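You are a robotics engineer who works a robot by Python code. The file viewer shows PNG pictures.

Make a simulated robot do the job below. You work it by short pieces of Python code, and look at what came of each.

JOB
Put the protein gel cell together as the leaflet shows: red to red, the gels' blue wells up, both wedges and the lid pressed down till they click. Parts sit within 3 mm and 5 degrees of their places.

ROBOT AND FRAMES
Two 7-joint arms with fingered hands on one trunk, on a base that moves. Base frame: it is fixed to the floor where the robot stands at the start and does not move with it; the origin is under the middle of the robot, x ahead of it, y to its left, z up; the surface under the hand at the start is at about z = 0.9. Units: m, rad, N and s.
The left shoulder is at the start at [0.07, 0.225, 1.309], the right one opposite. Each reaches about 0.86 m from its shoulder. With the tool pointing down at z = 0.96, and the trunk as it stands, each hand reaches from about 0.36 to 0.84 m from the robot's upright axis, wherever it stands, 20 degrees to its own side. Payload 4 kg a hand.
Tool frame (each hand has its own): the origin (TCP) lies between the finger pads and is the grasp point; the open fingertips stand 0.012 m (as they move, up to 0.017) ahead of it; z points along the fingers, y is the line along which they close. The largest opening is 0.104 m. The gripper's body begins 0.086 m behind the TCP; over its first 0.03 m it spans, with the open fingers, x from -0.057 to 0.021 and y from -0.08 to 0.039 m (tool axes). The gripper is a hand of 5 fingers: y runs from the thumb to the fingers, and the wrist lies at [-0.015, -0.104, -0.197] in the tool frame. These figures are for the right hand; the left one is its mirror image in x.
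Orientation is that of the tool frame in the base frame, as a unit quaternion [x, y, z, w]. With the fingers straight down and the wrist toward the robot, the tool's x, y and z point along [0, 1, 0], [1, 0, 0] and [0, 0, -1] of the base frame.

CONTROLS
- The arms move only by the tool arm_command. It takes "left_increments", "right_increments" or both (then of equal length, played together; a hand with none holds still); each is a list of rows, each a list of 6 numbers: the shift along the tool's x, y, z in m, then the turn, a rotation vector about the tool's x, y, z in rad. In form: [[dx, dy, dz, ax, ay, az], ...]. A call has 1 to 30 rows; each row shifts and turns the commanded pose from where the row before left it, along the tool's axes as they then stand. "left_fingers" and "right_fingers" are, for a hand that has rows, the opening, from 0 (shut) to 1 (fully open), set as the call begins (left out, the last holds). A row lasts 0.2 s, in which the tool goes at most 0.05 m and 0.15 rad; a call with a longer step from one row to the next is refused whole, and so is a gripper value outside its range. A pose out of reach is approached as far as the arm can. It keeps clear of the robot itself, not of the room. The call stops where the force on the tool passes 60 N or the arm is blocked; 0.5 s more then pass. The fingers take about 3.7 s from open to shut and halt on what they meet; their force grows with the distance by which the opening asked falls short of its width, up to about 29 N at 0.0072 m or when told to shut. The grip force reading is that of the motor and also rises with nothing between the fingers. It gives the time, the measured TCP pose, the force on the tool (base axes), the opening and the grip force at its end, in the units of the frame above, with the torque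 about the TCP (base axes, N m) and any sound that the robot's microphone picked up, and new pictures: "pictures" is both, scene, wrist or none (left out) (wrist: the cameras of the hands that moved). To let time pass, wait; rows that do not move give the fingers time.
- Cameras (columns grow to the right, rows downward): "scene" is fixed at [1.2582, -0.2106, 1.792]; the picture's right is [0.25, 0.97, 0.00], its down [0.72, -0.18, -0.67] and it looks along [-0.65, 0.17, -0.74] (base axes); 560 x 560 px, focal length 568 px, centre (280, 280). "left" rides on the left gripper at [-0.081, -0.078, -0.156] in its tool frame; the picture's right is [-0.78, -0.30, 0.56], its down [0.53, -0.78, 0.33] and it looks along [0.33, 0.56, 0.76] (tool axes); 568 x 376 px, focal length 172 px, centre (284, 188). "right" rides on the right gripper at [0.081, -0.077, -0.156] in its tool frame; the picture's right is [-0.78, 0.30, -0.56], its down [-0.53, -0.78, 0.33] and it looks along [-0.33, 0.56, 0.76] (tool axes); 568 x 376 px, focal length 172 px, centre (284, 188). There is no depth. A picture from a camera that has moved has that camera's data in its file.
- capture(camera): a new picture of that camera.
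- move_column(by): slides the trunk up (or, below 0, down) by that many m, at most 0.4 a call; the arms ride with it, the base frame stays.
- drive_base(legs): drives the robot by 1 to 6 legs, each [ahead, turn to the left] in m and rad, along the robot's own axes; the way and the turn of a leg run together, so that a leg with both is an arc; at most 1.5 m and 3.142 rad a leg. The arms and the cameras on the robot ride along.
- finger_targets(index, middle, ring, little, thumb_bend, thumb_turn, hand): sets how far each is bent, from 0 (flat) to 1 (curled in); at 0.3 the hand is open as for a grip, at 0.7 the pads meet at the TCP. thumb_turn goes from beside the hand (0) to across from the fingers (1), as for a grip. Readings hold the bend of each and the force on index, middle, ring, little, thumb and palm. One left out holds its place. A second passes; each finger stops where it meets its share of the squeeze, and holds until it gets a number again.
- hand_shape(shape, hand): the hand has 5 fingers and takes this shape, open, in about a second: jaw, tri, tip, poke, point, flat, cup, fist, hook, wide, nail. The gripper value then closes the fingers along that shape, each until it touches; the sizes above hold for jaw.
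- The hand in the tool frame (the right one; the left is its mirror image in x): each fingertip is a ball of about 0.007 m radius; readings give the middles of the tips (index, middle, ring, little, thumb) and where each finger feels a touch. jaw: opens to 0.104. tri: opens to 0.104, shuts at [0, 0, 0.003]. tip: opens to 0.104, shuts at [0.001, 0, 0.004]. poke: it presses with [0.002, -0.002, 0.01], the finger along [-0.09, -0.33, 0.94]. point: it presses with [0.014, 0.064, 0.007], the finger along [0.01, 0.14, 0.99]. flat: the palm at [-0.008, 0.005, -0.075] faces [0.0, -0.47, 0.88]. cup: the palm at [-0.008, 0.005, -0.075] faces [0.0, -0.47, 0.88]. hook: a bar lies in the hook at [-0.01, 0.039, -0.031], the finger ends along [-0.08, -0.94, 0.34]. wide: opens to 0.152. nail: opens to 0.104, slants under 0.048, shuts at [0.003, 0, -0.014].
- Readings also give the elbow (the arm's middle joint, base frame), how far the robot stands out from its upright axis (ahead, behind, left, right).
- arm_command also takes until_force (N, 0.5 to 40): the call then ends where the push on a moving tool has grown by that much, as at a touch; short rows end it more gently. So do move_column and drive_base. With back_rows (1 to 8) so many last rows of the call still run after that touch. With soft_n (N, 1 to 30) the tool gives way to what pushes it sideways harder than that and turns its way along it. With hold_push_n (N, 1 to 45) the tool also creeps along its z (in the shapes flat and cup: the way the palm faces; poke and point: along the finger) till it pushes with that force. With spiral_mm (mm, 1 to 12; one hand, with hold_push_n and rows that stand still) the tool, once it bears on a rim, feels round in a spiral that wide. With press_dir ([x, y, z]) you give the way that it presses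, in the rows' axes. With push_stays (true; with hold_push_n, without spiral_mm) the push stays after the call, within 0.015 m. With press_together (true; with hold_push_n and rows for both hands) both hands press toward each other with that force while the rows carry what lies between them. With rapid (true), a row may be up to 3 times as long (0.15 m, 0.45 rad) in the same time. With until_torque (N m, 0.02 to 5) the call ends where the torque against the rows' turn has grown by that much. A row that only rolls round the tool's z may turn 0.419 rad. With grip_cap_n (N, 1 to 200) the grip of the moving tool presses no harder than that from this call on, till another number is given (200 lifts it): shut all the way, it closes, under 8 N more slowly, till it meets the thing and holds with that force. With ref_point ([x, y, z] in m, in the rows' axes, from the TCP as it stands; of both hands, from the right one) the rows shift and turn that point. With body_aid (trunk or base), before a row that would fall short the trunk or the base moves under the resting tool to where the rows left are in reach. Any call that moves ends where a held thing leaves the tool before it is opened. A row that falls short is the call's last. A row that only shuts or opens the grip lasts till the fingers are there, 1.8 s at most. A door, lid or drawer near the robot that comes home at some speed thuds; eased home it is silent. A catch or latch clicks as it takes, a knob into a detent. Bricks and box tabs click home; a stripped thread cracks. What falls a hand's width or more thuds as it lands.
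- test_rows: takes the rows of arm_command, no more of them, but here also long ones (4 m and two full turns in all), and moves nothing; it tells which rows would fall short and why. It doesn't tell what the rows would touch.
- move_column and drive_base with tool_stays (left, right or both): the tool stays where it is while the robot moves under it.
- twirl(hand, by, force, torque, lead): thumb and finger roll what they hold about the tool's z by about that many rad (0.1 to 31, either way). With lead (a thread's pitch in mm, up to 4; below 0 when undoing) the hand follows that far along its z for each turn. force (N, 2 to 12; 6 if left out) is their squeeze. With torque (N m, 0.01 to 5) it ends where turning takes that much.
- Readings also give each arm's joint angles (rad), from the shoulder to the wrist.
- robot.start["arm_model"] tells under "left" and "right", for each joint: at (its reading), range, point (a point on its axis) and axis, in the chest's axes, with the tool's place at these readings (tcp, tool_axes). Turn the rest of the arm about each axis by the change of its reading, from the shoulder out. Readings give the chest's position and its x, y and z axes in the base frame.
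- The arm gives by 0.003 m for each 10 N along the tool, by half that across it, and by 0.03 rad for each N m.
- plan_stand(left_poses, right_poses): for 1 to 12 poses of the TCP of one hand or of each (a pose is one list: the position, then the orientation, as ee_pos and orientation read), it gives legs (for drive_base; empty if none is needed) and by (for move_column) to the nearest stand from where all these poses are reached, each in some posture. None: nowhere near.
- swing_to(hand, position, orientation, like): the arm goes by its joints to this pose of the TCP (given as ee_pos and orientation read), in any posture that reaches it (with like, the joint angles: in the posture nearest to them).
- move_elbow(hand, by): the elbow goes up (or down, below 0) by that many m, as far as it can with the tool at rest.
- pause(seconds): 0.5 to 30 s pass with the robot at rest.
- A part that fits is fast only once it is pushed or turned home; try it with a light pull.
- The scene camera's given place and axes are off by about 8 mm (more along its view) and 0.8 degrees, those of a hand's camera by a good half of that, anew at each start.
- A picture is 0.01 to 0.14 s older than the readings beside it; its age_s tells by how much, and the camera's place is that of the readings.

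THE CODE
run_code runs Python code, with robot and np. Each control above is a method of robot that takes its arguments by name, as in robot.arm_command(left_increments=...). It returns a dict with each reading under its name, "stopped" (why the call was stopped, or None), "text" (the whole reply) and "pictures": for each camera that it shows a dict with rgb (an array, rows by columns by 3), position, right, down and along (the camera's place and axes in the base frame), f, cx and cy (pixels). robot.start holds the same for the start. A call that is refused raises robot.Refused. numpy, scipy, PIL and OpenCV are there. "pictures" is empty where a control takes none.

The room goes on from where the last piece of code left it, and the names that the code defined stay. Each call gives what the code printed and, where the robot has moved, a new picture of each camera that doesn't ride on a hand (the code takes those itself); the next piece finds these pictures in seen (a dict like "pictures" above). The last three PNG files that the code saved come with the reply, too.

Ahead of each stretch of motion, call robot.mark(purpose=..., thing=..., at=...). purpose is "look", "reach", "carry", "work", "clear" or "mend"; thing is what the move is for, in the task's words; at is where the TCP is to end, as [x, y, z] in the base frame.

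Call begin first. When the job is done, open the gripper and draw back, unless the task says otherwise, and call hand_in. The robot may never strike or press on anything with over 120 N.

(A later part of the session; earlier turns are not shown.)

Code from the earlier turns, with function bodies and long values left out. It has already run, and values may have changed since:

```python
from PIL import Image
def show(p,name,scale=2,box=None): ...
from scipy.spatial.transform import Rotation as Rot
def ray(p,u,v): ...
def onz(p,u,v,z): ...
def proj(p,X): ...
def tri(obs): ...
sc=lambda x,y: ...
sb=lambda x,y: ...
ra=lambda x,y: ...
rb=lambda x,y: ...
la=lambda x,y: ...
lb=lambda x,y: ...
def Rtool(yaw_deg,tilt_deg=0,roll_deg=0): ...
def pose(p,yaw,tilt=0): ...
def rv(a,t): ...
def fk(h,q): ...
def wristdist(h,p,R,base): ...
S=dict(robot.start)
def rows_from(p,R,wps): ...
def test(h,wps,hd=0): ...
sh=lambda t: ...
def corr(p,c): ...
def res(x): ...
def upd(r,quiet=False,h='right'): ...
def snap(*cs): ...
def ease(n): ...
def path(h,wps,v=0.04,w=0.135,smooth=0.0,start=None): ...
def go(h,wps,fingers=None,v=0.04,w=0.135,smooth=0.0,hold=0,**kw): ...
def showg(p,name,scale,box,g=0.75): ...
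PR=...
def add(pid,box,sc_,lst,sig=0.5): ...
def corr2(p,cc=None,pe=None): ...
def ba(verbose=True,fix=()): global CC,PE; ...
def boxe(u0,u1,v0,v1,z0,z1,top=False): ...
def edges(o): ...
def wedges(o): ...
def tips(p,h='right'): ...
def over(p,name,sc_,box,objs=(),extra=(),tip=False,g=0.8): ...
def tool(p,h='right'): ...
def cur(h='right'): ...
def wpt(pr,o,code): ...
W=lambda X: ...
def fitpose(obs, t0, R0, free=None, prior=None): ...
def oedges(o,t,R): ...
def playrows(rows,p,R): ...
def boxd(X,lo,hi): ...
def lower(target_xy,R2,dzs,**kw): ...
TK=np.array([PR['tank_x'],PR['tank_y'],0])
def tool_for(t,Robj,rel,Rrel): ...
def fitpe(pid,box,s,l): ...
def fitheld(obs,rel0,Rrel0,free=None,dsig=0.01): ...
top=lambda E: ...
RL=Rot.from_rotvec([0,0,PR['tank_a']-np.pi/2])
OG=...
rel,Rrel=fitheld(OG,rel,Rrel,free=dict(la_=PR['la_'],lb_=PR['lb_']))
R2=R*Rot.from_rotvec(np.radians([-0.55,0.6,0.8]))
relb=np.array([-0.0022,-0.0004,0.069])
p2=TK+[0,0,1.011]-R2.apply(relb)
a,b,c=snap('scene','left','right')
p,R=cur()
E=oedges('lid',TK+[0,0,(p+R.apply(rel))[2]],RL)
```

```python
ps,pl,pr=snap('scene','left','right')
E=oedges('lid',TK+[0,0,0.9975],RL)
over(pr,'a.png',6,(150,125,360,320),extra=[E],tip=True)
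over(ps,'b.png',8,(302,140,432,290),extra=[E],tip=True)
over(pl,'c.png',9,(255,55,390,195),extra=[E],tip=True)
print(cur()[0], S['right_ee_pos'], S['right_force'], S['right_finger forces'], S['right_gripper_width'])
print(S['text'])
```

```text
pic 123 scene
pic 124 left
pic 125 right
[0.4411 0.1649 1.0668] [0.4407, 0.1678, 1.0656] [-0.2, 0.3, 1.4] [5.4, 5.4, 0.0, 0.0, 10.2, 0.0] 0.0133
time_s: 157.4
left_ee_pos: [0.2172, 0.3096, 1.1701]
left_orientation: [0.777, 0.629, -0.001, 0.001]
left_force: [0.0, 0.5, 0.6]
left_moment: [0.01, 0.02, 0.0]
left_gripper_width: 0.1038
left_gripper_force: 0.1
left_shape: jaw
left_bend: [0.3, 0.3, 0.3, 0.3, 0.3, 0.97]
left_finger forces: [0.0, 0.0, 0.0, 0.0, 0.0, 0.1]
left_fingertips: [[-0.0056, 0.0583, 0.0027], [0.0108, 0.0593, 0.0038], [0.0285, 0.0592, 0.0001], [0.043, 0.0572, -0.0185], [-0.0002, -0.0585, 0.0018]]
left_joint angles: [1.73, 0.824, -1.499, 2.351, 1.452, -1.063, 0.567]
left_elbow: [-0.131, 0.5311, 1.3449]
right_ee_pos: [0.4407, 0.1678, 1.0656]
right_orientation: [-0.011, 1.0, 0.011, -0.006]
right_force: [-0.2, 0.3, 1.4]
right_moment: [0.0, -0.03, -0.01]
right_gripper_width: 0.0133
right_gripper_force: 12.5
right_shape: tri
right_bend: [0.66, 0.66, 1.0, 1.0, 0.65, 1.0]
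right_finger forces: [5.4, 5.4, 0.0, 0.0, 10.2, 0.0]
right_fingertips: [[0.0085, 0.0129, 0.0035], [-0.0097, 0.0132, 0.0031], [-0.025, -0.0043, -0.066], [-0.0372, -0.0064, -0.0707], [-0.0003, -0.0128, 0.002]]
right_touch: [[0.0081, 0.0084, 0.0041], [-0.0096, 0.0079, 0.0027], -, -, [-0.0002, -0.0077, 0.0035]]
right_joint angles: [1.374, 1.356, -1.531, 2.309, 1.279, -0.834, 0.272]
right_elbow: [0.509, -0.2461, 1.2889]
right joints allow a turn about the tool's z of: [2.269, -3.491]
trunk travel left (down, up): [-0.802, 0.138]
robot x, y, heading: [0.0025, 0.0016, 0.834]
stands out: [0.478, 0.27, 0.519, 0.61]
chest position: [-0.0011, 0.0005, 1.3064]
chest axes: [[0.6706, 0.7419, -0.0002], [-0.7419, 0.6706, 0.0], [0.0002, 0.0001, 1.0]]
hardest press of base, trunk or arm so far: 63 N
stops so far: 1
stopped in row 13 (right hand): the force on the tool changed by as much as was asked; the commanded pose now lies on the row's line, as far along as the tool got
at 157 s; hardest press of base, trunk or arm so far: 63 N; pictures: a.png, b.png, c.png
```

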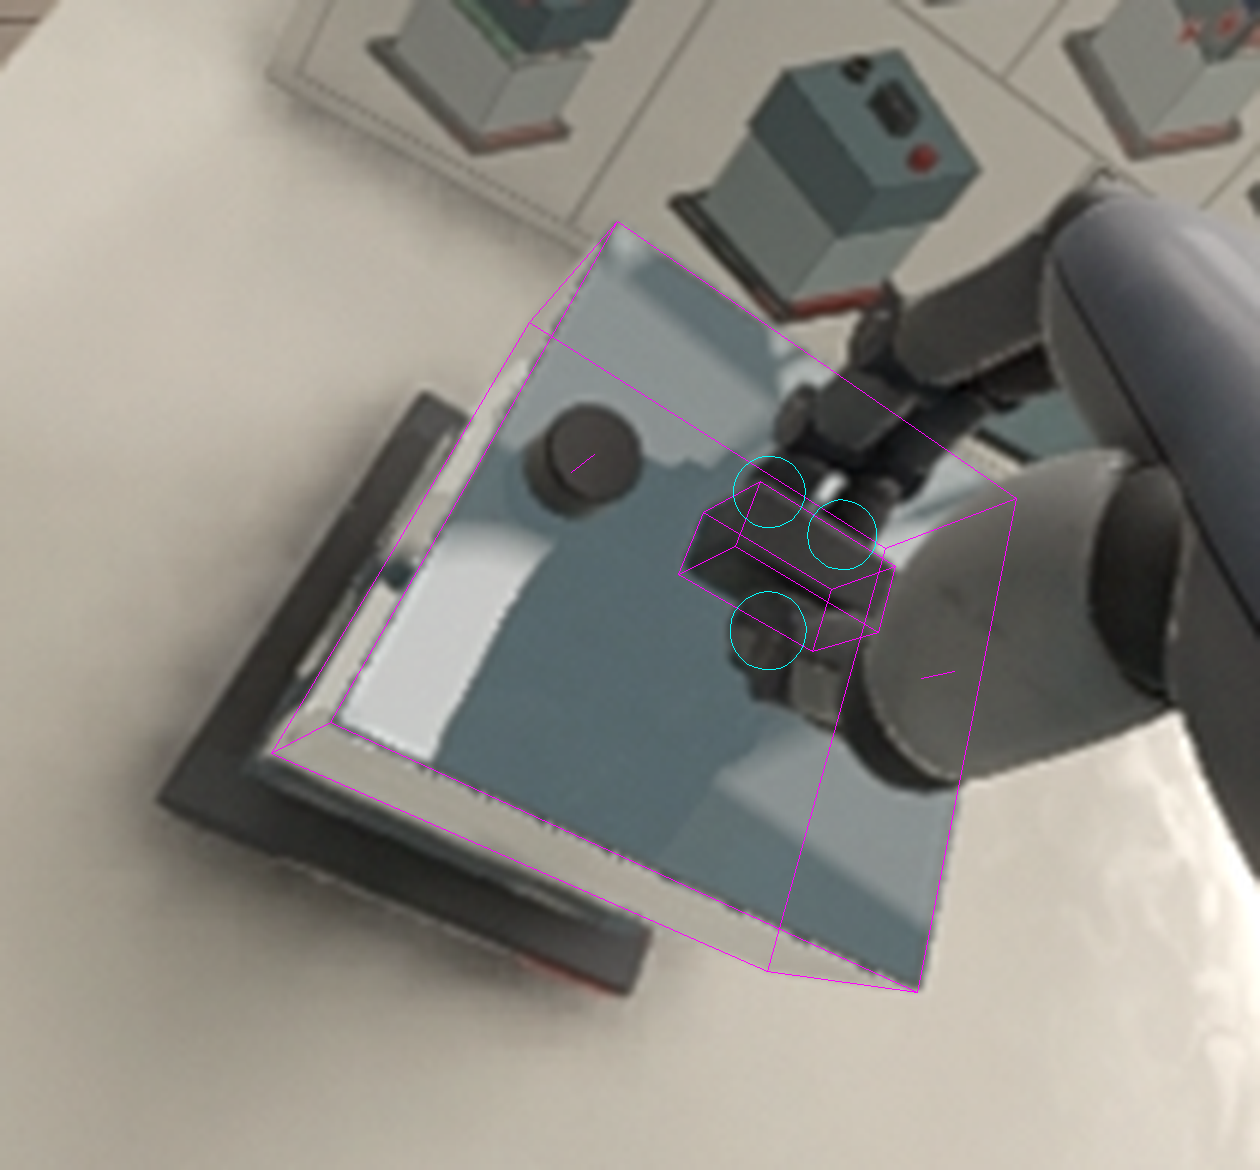

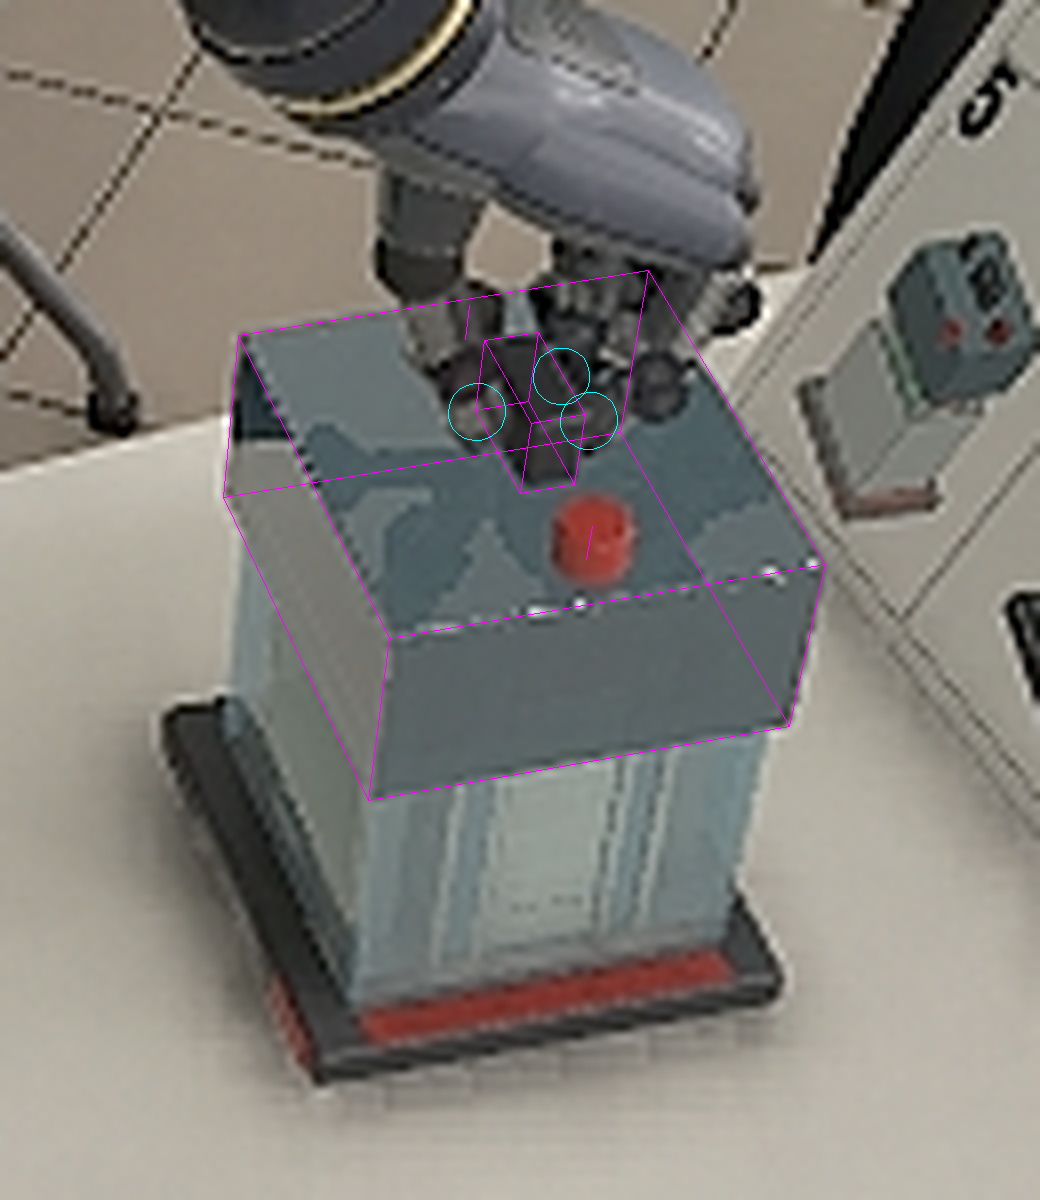

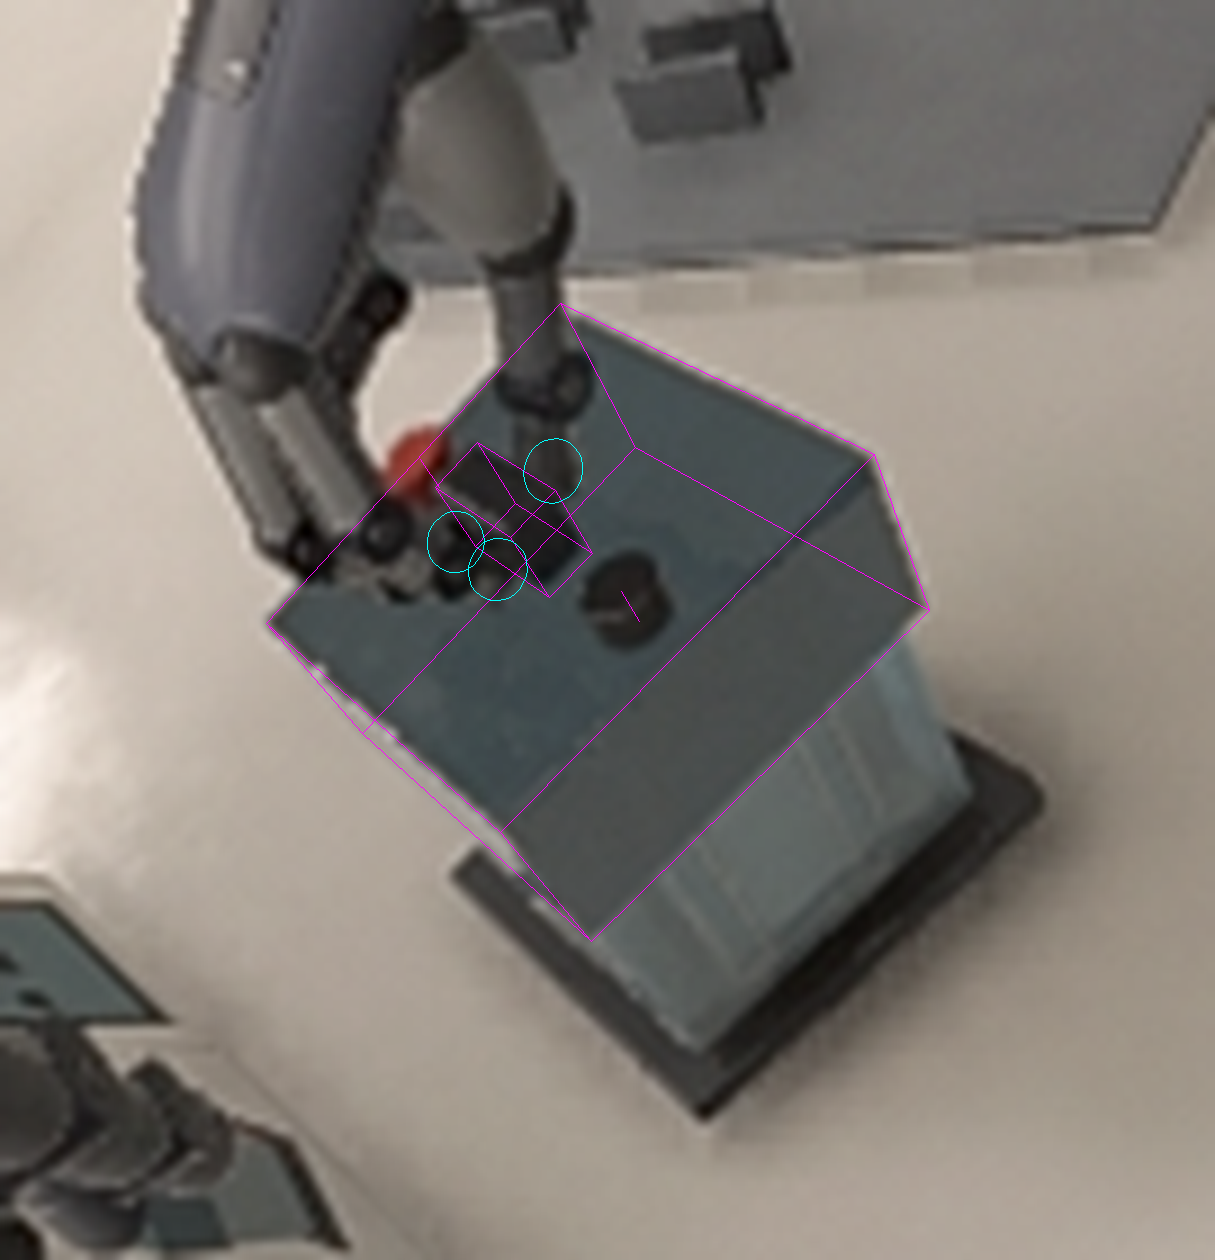

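```python
p,R=cur()
robot.mark(purpose='work',thing='lid',at=[float(p[0]),float(p[1]),float(p[2]-0.008)])
r=lower(p[:2],R,[0.0015]*16,until_force=24)
print(r['text'])
ps,pl,pr=snap('scene','left','right')
E=oedges('lid',TK+[0,0,0.9975],RL)
over(pr,'a.png',6,(150,125,360,320),extra=[E],tip=True)
over(ps,'b.png',8,(302,140,432,290),extra=[E],tip=True)
over(pl,'c.png',9,(255,55,390,195),extra=[E],tip=True)
print(cur()[0])
```

```text
t 160.4 stop stopped in row 12 (right hand): the force on the tool changed by as much as was asked; the commanded pose now lies on the row's line, as far along as the tool got p [0.4402 0.1676 1.0648] yaw 91.15 z [-0.0003  0.032  -0.9995] F [0.3, 0.0, 4.1] M [-0.02, -0.01, 0.0] w 0.0135 gf 11.9 ff [5.5, 5.4, 0.0, 0.0, 10.8, 0.0]
  extra {'right_touch': [[0.0079, 0.0089, 0.0042], [-0.0096, 0.0083, 0.0033], None, None, [-0.0008, -0.0086, 0.0015]], "right joints allow a turn about the tool's z of": [2.269, -3.491], 'heard': 'snap', 'hardest press of base, trunk or arm so far': '63 N', 'stops so far': 1, 'stopped in row 12 (right hand)': "the force on the tool changed by as much as was asked; the commanded pose now lies on the row's line, as far along as the tool got"}
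time_s: 160.4
left_ee_pos: [0.216, 0.309, 1.1715]
left_orientation: [0.777, 0.629, -0.001, 0.001]
left_force: [0.2, 0.5, -0.4]
left_moment: [-0.02, -0.01, 0.0]
left_gripper_width: 0.1038
left_gripper_force: 0.0
left_shape: jaw
left_bend: [0.3, 0.3, 0.3, 0.3, 0.3, 0.97]
left_finger forces: [0.0, 0.0, 0.1, 0.0, 0.1, 0.0]
left_fingertips: [[-0.0056, 0.0583, 0.0027], [0.0108, 0.0593, 0.0038], [0.0285, 0.0592, 0.0001], [0.043, 0.0572, -0.0185], [-0.0002, -0.0585, 0.0018]]
left_joint angles: [1.731, 0.824, -1.499, 2.349, 1.454, -1.063, 0.567]
left_elbow: [-0.131, 0.5311, 1.3449]
right_ee_pos: [0.4402, 0.1676, 1.0648]
right_orientation: [-0.01, 1.0, 0.016, 0.0]
right_force: [0.3, 0.0, 4.1]
right_moment: [-0.02, -0.01, 0.0]
right_gripper_width: 0.0135
right_gripper_force: 11.9
right_shape: tri
right_bend: [0.66, 0.67, 1.0, 1.0, 0.65, 1.0]
right_finger forces: [5.5, 5.4, 0.0, 0.0, 10.8, 0.0]
right_fingertips: [[0.0076, 0.0118, 0.0038], [-0.0086, 0.0122, 0.0033], [-0.025, -0.0043, -0.066], [-0.0372, -0.0064, -0.0707], [-0.001, -0.0136, 0.0011]]
right_touch: [[0.0079, 0.0089, 0.0042], [-0.0096, 0.0083, 0.0033], -, -, [-0.0008, -0.0086, 0.0015]]
right_joint angles: [1.358, 1.356, -1.525, 2.313, 1.251, -0.824, 0.283]
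right_elbow: [0.5094, -0.2499, 1.2858]
right joints allow a turn about the tool's z of: [2.269, -3.491]
trunk travel left (down, up): [-0.802, 0.138]
robot x, y, heading: [0.0025, 0.0016, 0.834]
stands out: [0.477, 0.27, 0.519, 0.61]
chest position: [-0.0006, -0.0002, 1.3058]
chest axes: [[0.6704, 0.742, 0.0008], [-0.742, 0.6704, -0.0001], [-0.0007, -0.0005, 1.0]]
heard: snap
hardest press of base, trunk or arm so far: 63 N
stops so far: 1
stopped in row 12 (right hand): the force on the tool changed by as much as was asked; the commanded pose now lies on the row's line, as far along as the tool got
pic 126 scene
pic 127 left
pic 128 right
[0.4412 0.1662 1.0639]
at 160 s; hardest press of base, trunk or arm so far: 63 N; pictures: scene, a.png, b.png, c.png
```

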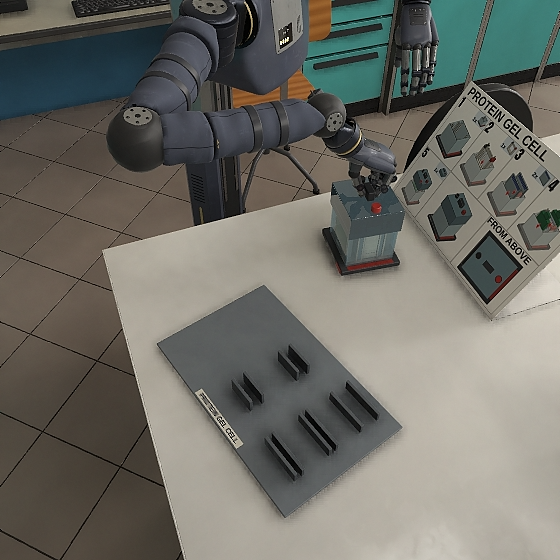

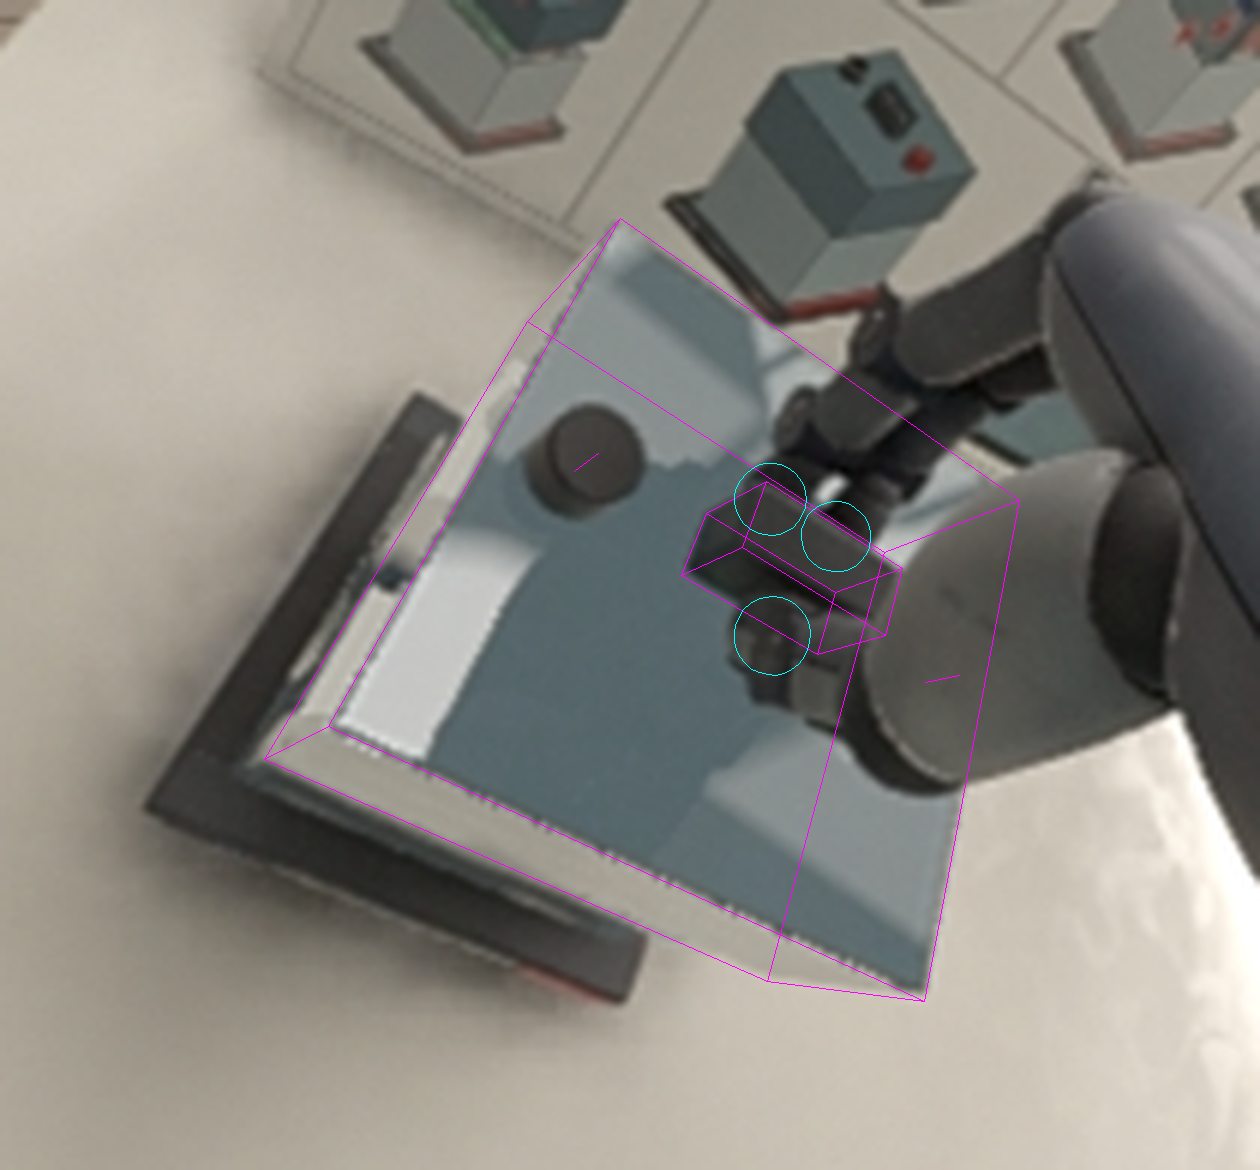

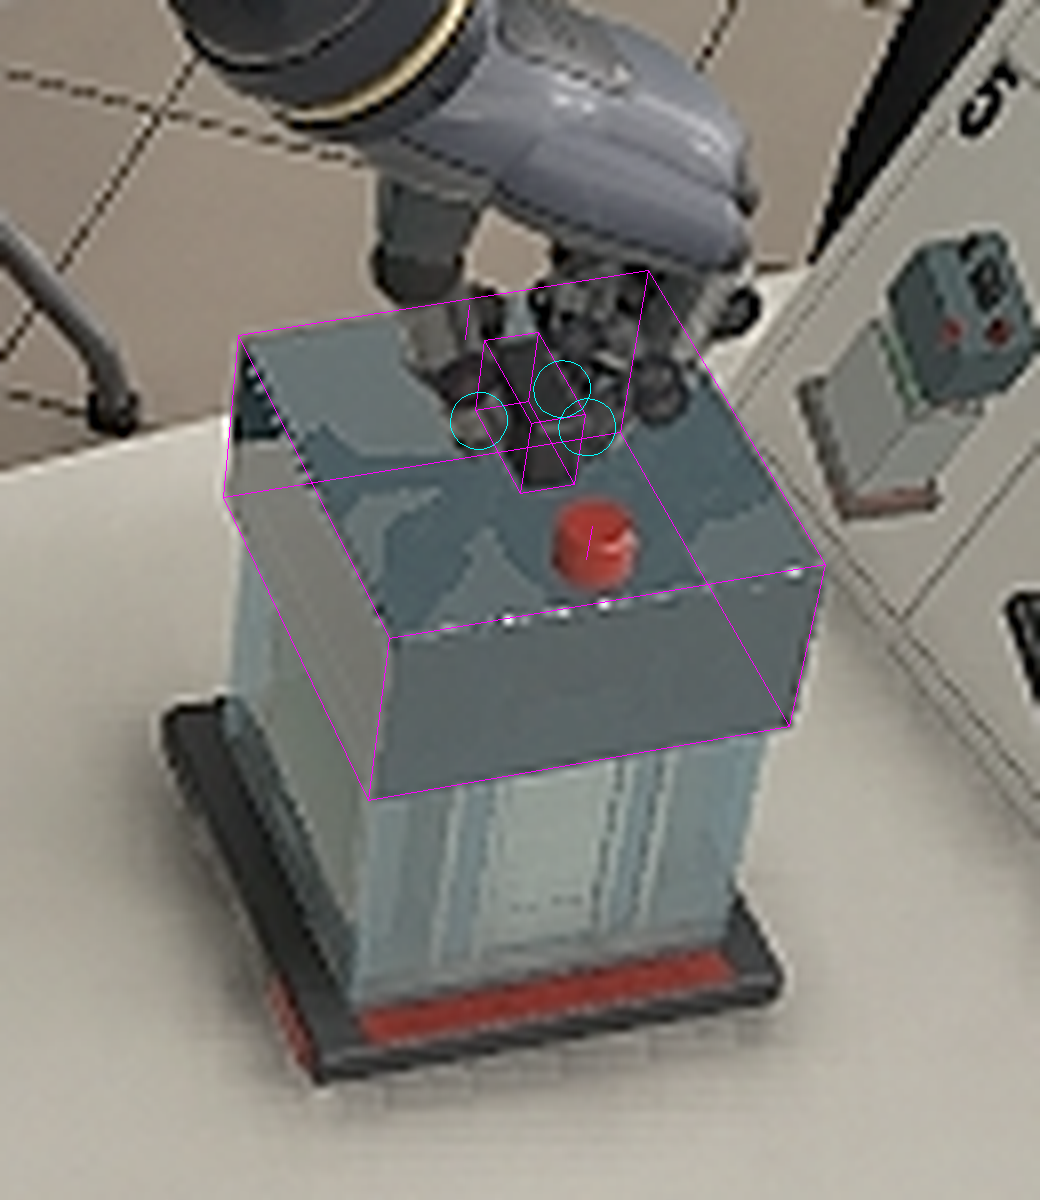

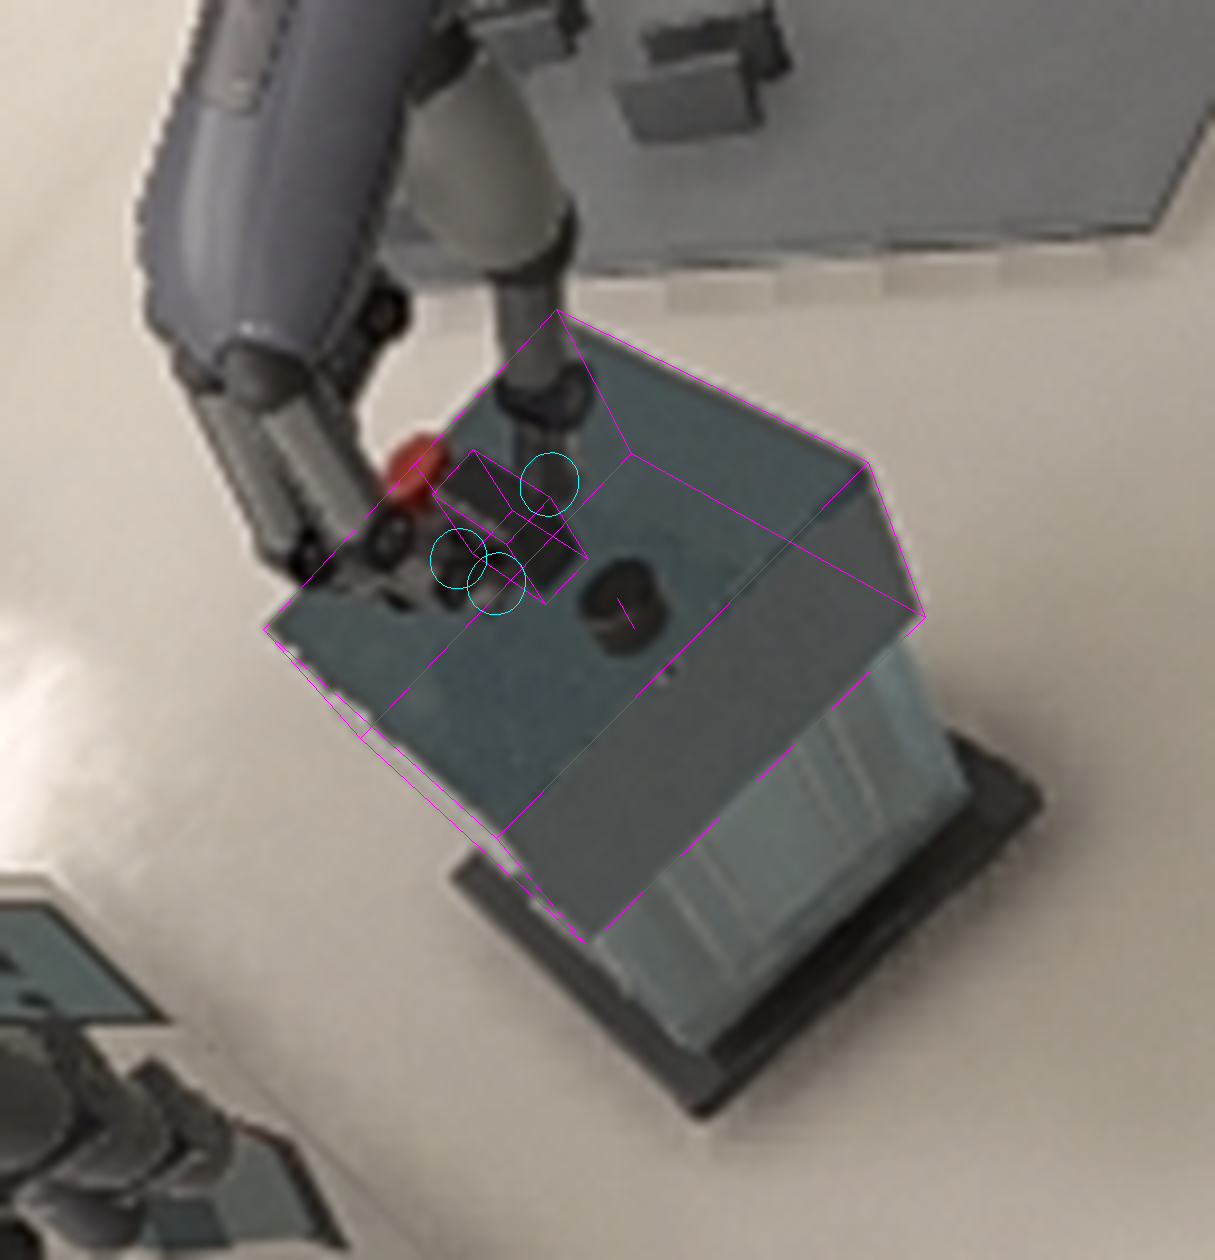

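```python
p,R=cur()
robot.mark(purpose='work',thing='lid (light pull to check that it holds)',at=[float(p[0]),float(p[1]),float(p[2]+0.002)])
r=lower(p[:2],R,[-0.0015]*3+[0]*4,until_force=9)
ps2,pl2,pr2=snap('scene','left','right')
E=oedges('lid',TK+[0,0,0.9965],RL)
over(ps,'a.png',8,(302,140,432,290),extra=[E])
over(ps2,'b.png',8,(302,140,432,290),extra=[E])
print(cur()[0])
```

```text
t 161.9 stop None p [0.441  0.1676 1.0649] yaw 91.02 z [-0.0102  0.0239 -0.9997] F [1.8, -0.5, -2.2] M [-0.01, -0.02, -0.01] w 0.0134 gf 11.9 ff [4.9, 4.8, 0.1, 0.0, 10.1, 0.0]
  extra {'left_mean force': [-0.26, -0.13, 0.11], 'right_mean force': [1.21, -0.29, -1.57], 'right_touch': [[0.0082, 0.0081, 0.0041], [-0.0088, 0.0088, 0.0027], None, None, [-0.0012, -0.0078, 0.0032]], "right joints allow a turn about the tool's z of": [2.269, -3.491], 'hardest press of base, trunk or arm so far': '63 N', 'stops so far': 1}
pic 129 scene
pic 130 left
pic 131 right
[0.4407 0.166  1.0646]
at 162 s; hardest press of base, trunk or arm so far: 63 N; pictures: scene, a.png, b.png
```

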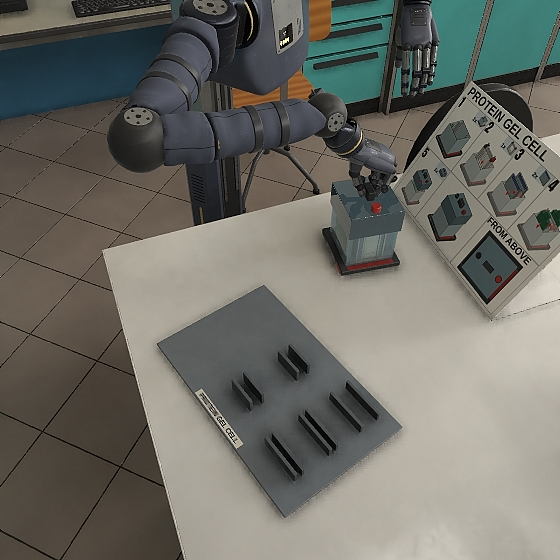

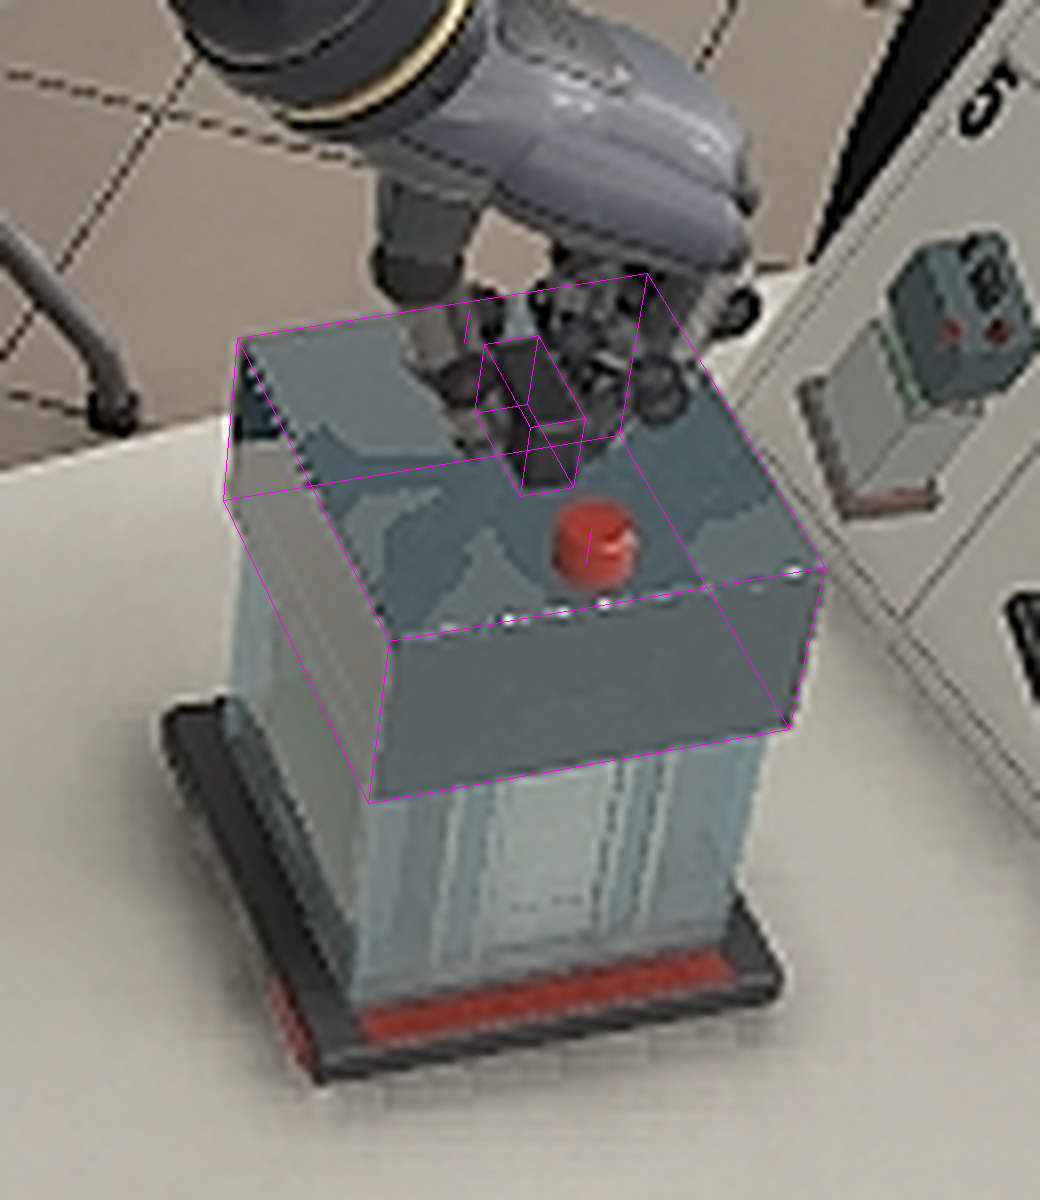

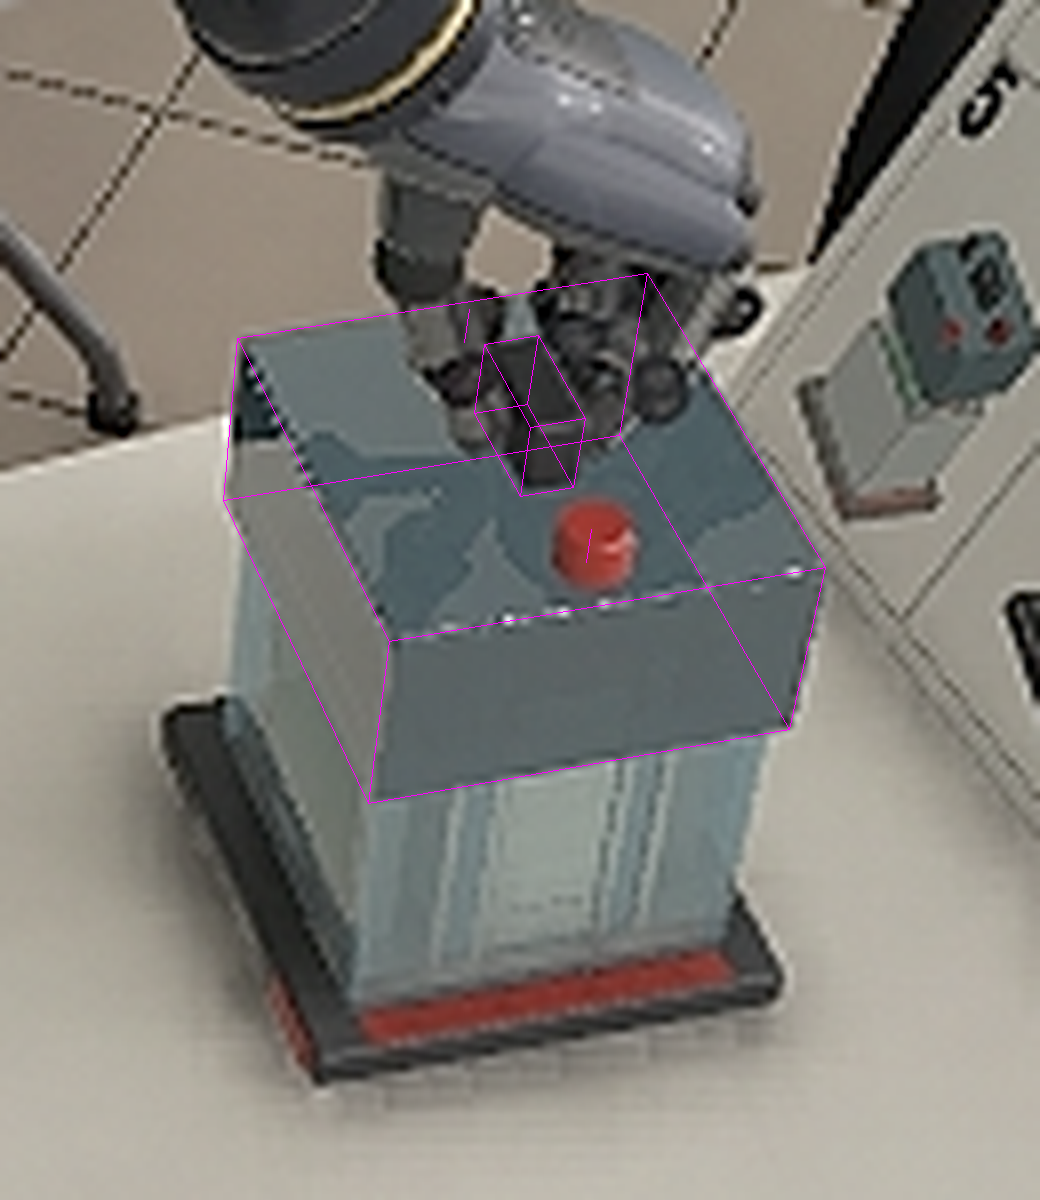

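```python
p,R=cur()
end=np.array([0.49,0.02,1.18])
rows=[[0.]*6]*3+path('right',[(p+[0,0,0.06],R),(end,Rtool(75))],v=0.025,smooth=0.8)
t=robot.test_rows(right_increments=rows)['text'];print(len(rows),t)
if 'every row is in reach' in t:
    robot.mark(purpose='clear',thing='lid',at=[float(x) for x in end])
    r=upd(robot.arm_command(right_increments=rows,right_fingers=1.0))
    ps3,pl3,pr3=snap('scene','left','right')
    over(ps3,'a.png',8,(302,140,432,290),extra=[E])
    over(pl3,'b.png',9,(255,55,390,195),extra=[E])
    Image.fromarray(np.array(pr3['rgb'],np.uint8)).resize((1136,752),Image.LANCZOS).save('c.png')
```

```text
14 every row is in reach
right fingertips at the last pose, as now bent (base frame): [[0.484, 0.035, 1.177], [0.501, 0.031, 1.178], [0.512, 0.011, 1.247], [0.523, 0.006, 1.252], [0.486, 0.007, 1.179]]
t 167.2 stop None p [0.4886 0.0198 1.1802] yaw 75.05 z [ 0.0005  0.004  -1.    ] F [0.1, -0.1, 1.0] M [-0.02, 0.02, -0.01] w 0.0981 gf 0.0 ff [0.0, 0.0, 0.0, 0.1, 0.1, 0.2]
  extra {"right joints allow a turn about the tool's z of": [0.349, -3.491], 'hardest press of base, trunk or arm so far': '63 N', 'stops so far': 1}
pic 132 scene
pic 133 left
pic 134 right
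at 167 s; hardest press of base, trunk or arm so far: 63 N; pictures: scene, a.png, b.png, c.png
```

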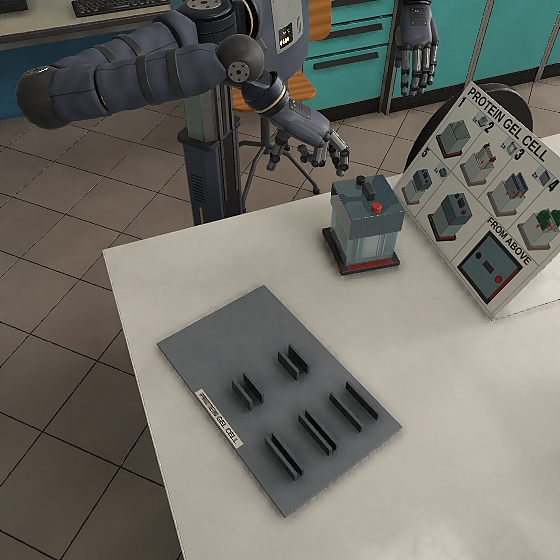

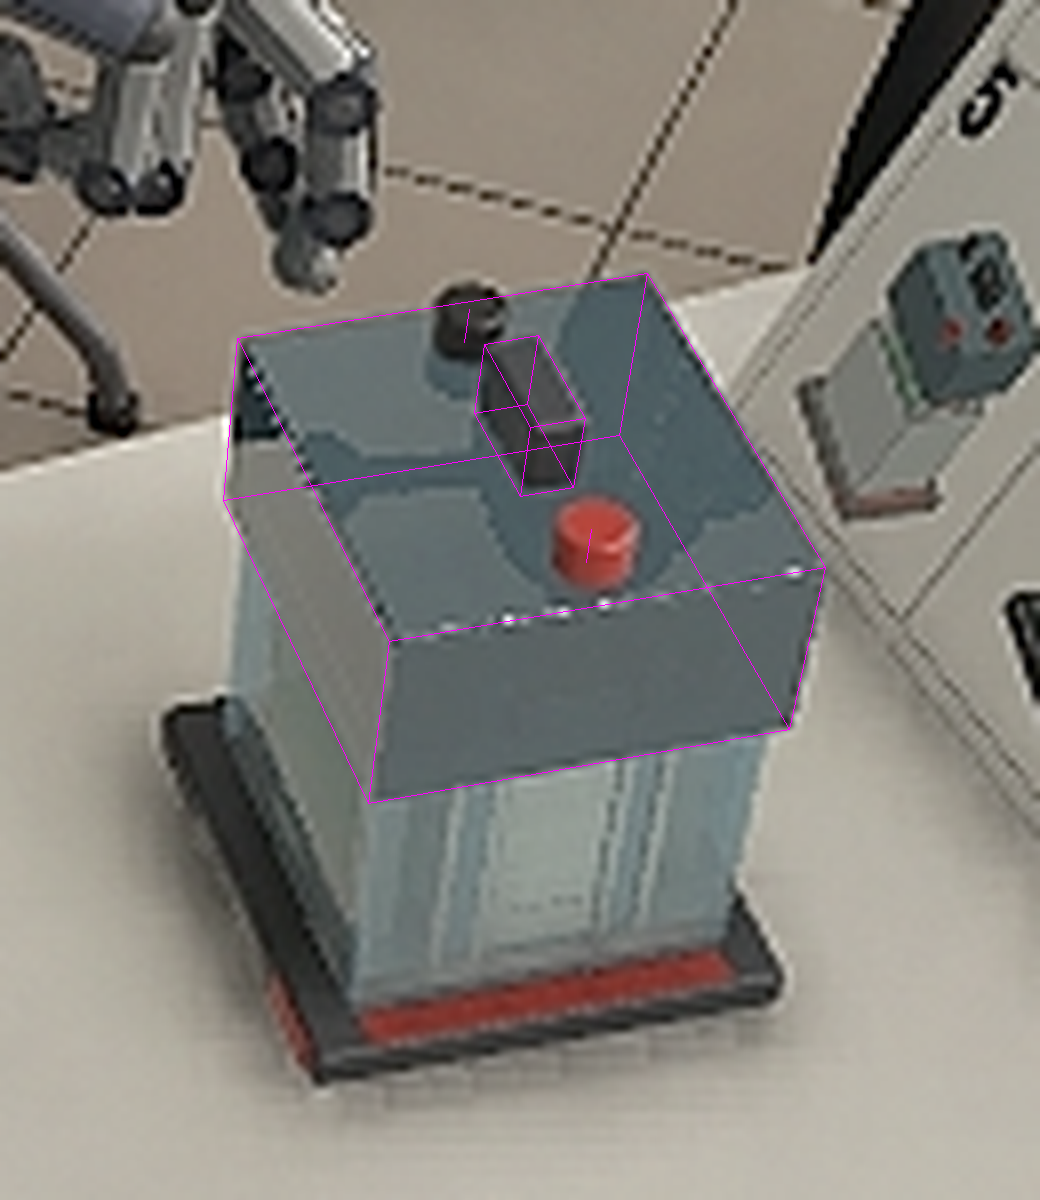

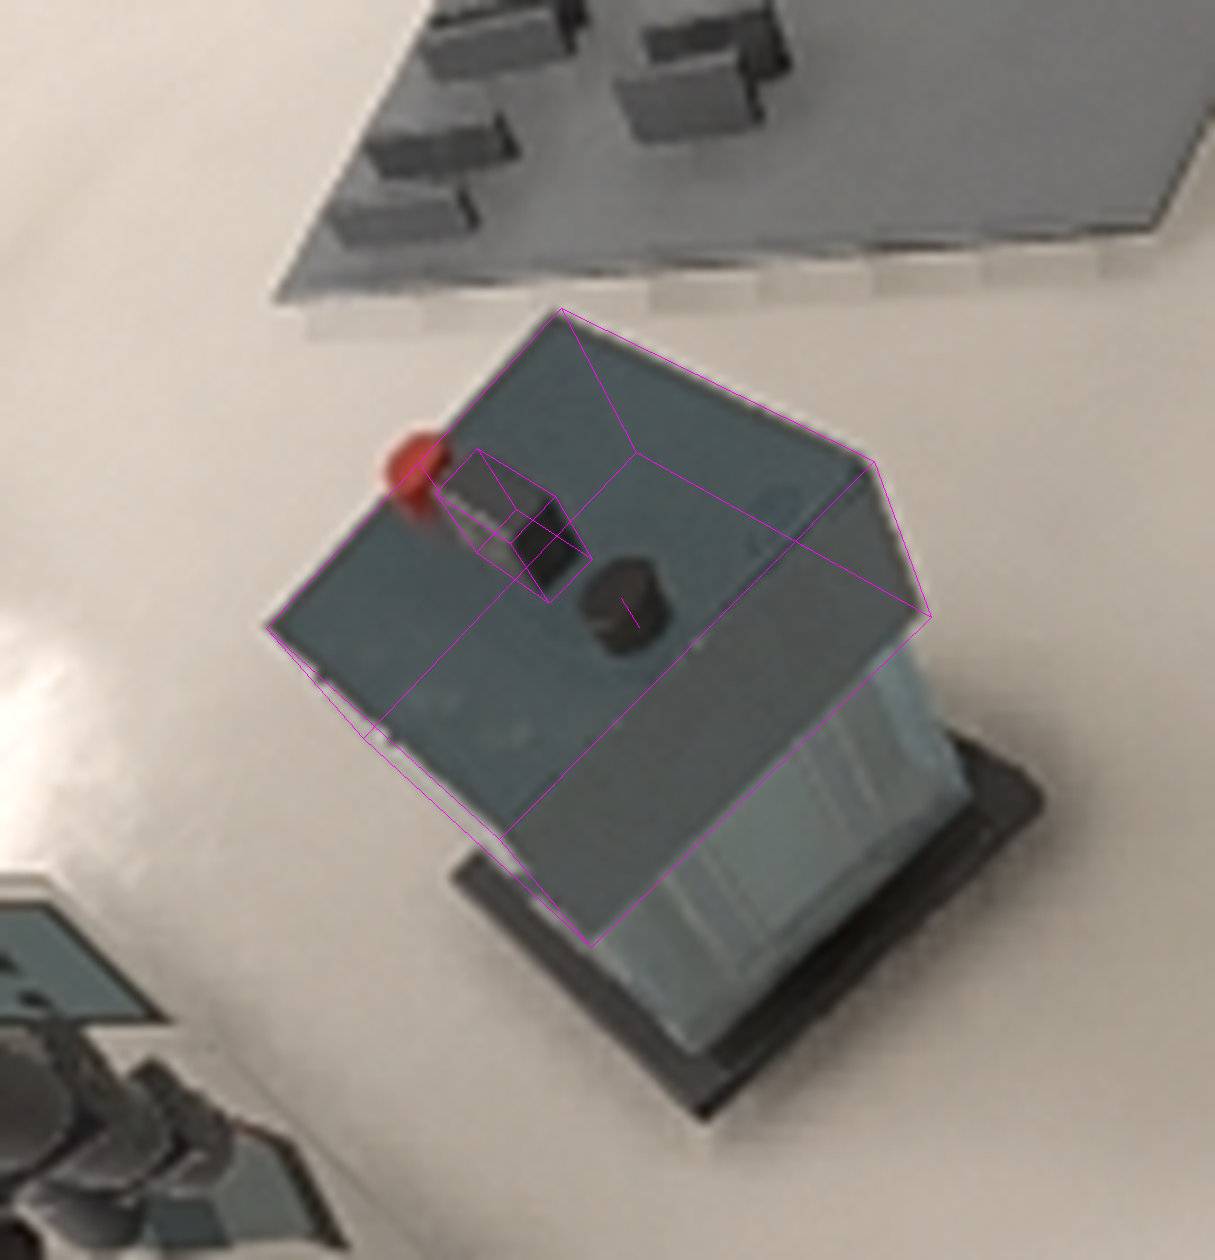

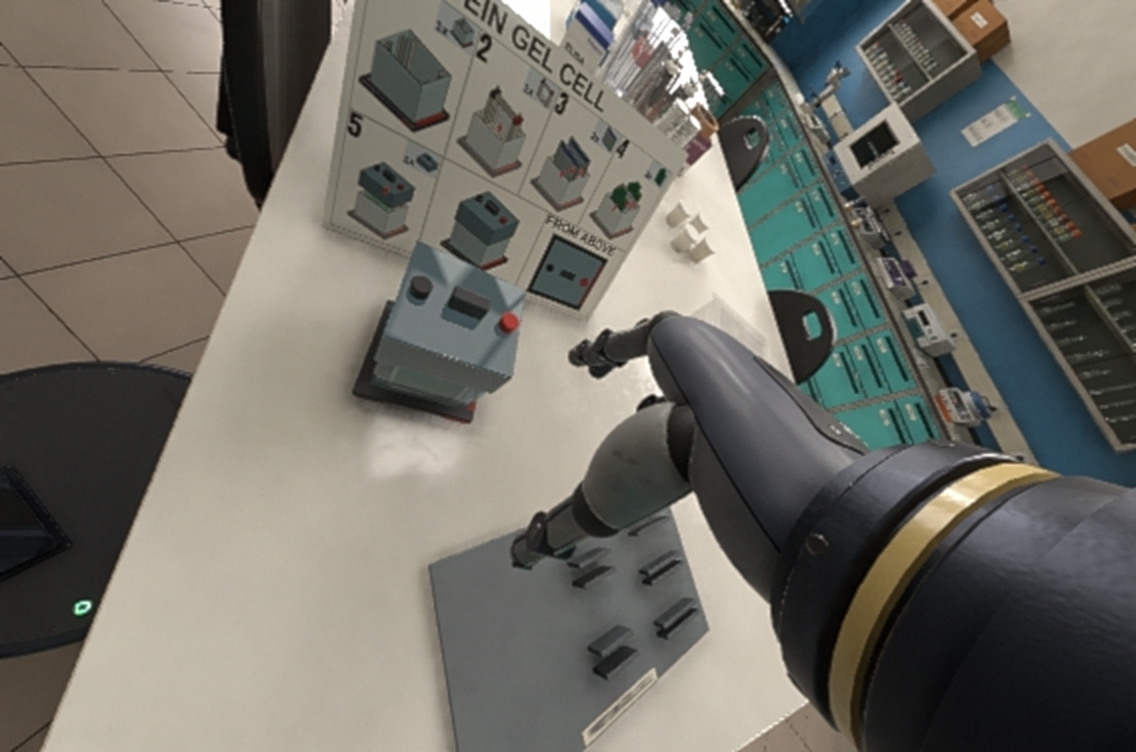

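```python
a=np.array(robot.start['pictures']['scene']['rgb'],np.uint8);b=np.array(ps3['rgb'],np.uint8)
Image.fromarray(np.hstack([a,b])).resize((1680,840),Image.LANCZOS).save('a.png')
Image.fromarray(((a.astype(int)+b)//2).astype(np.uint8)).resize((1120,1120),Image.LANCZOS).save('b.png')
```

```text
at 167 s; hardest press of base, trunk or arm so far: 63 N; pictures: a.png, b.png
```

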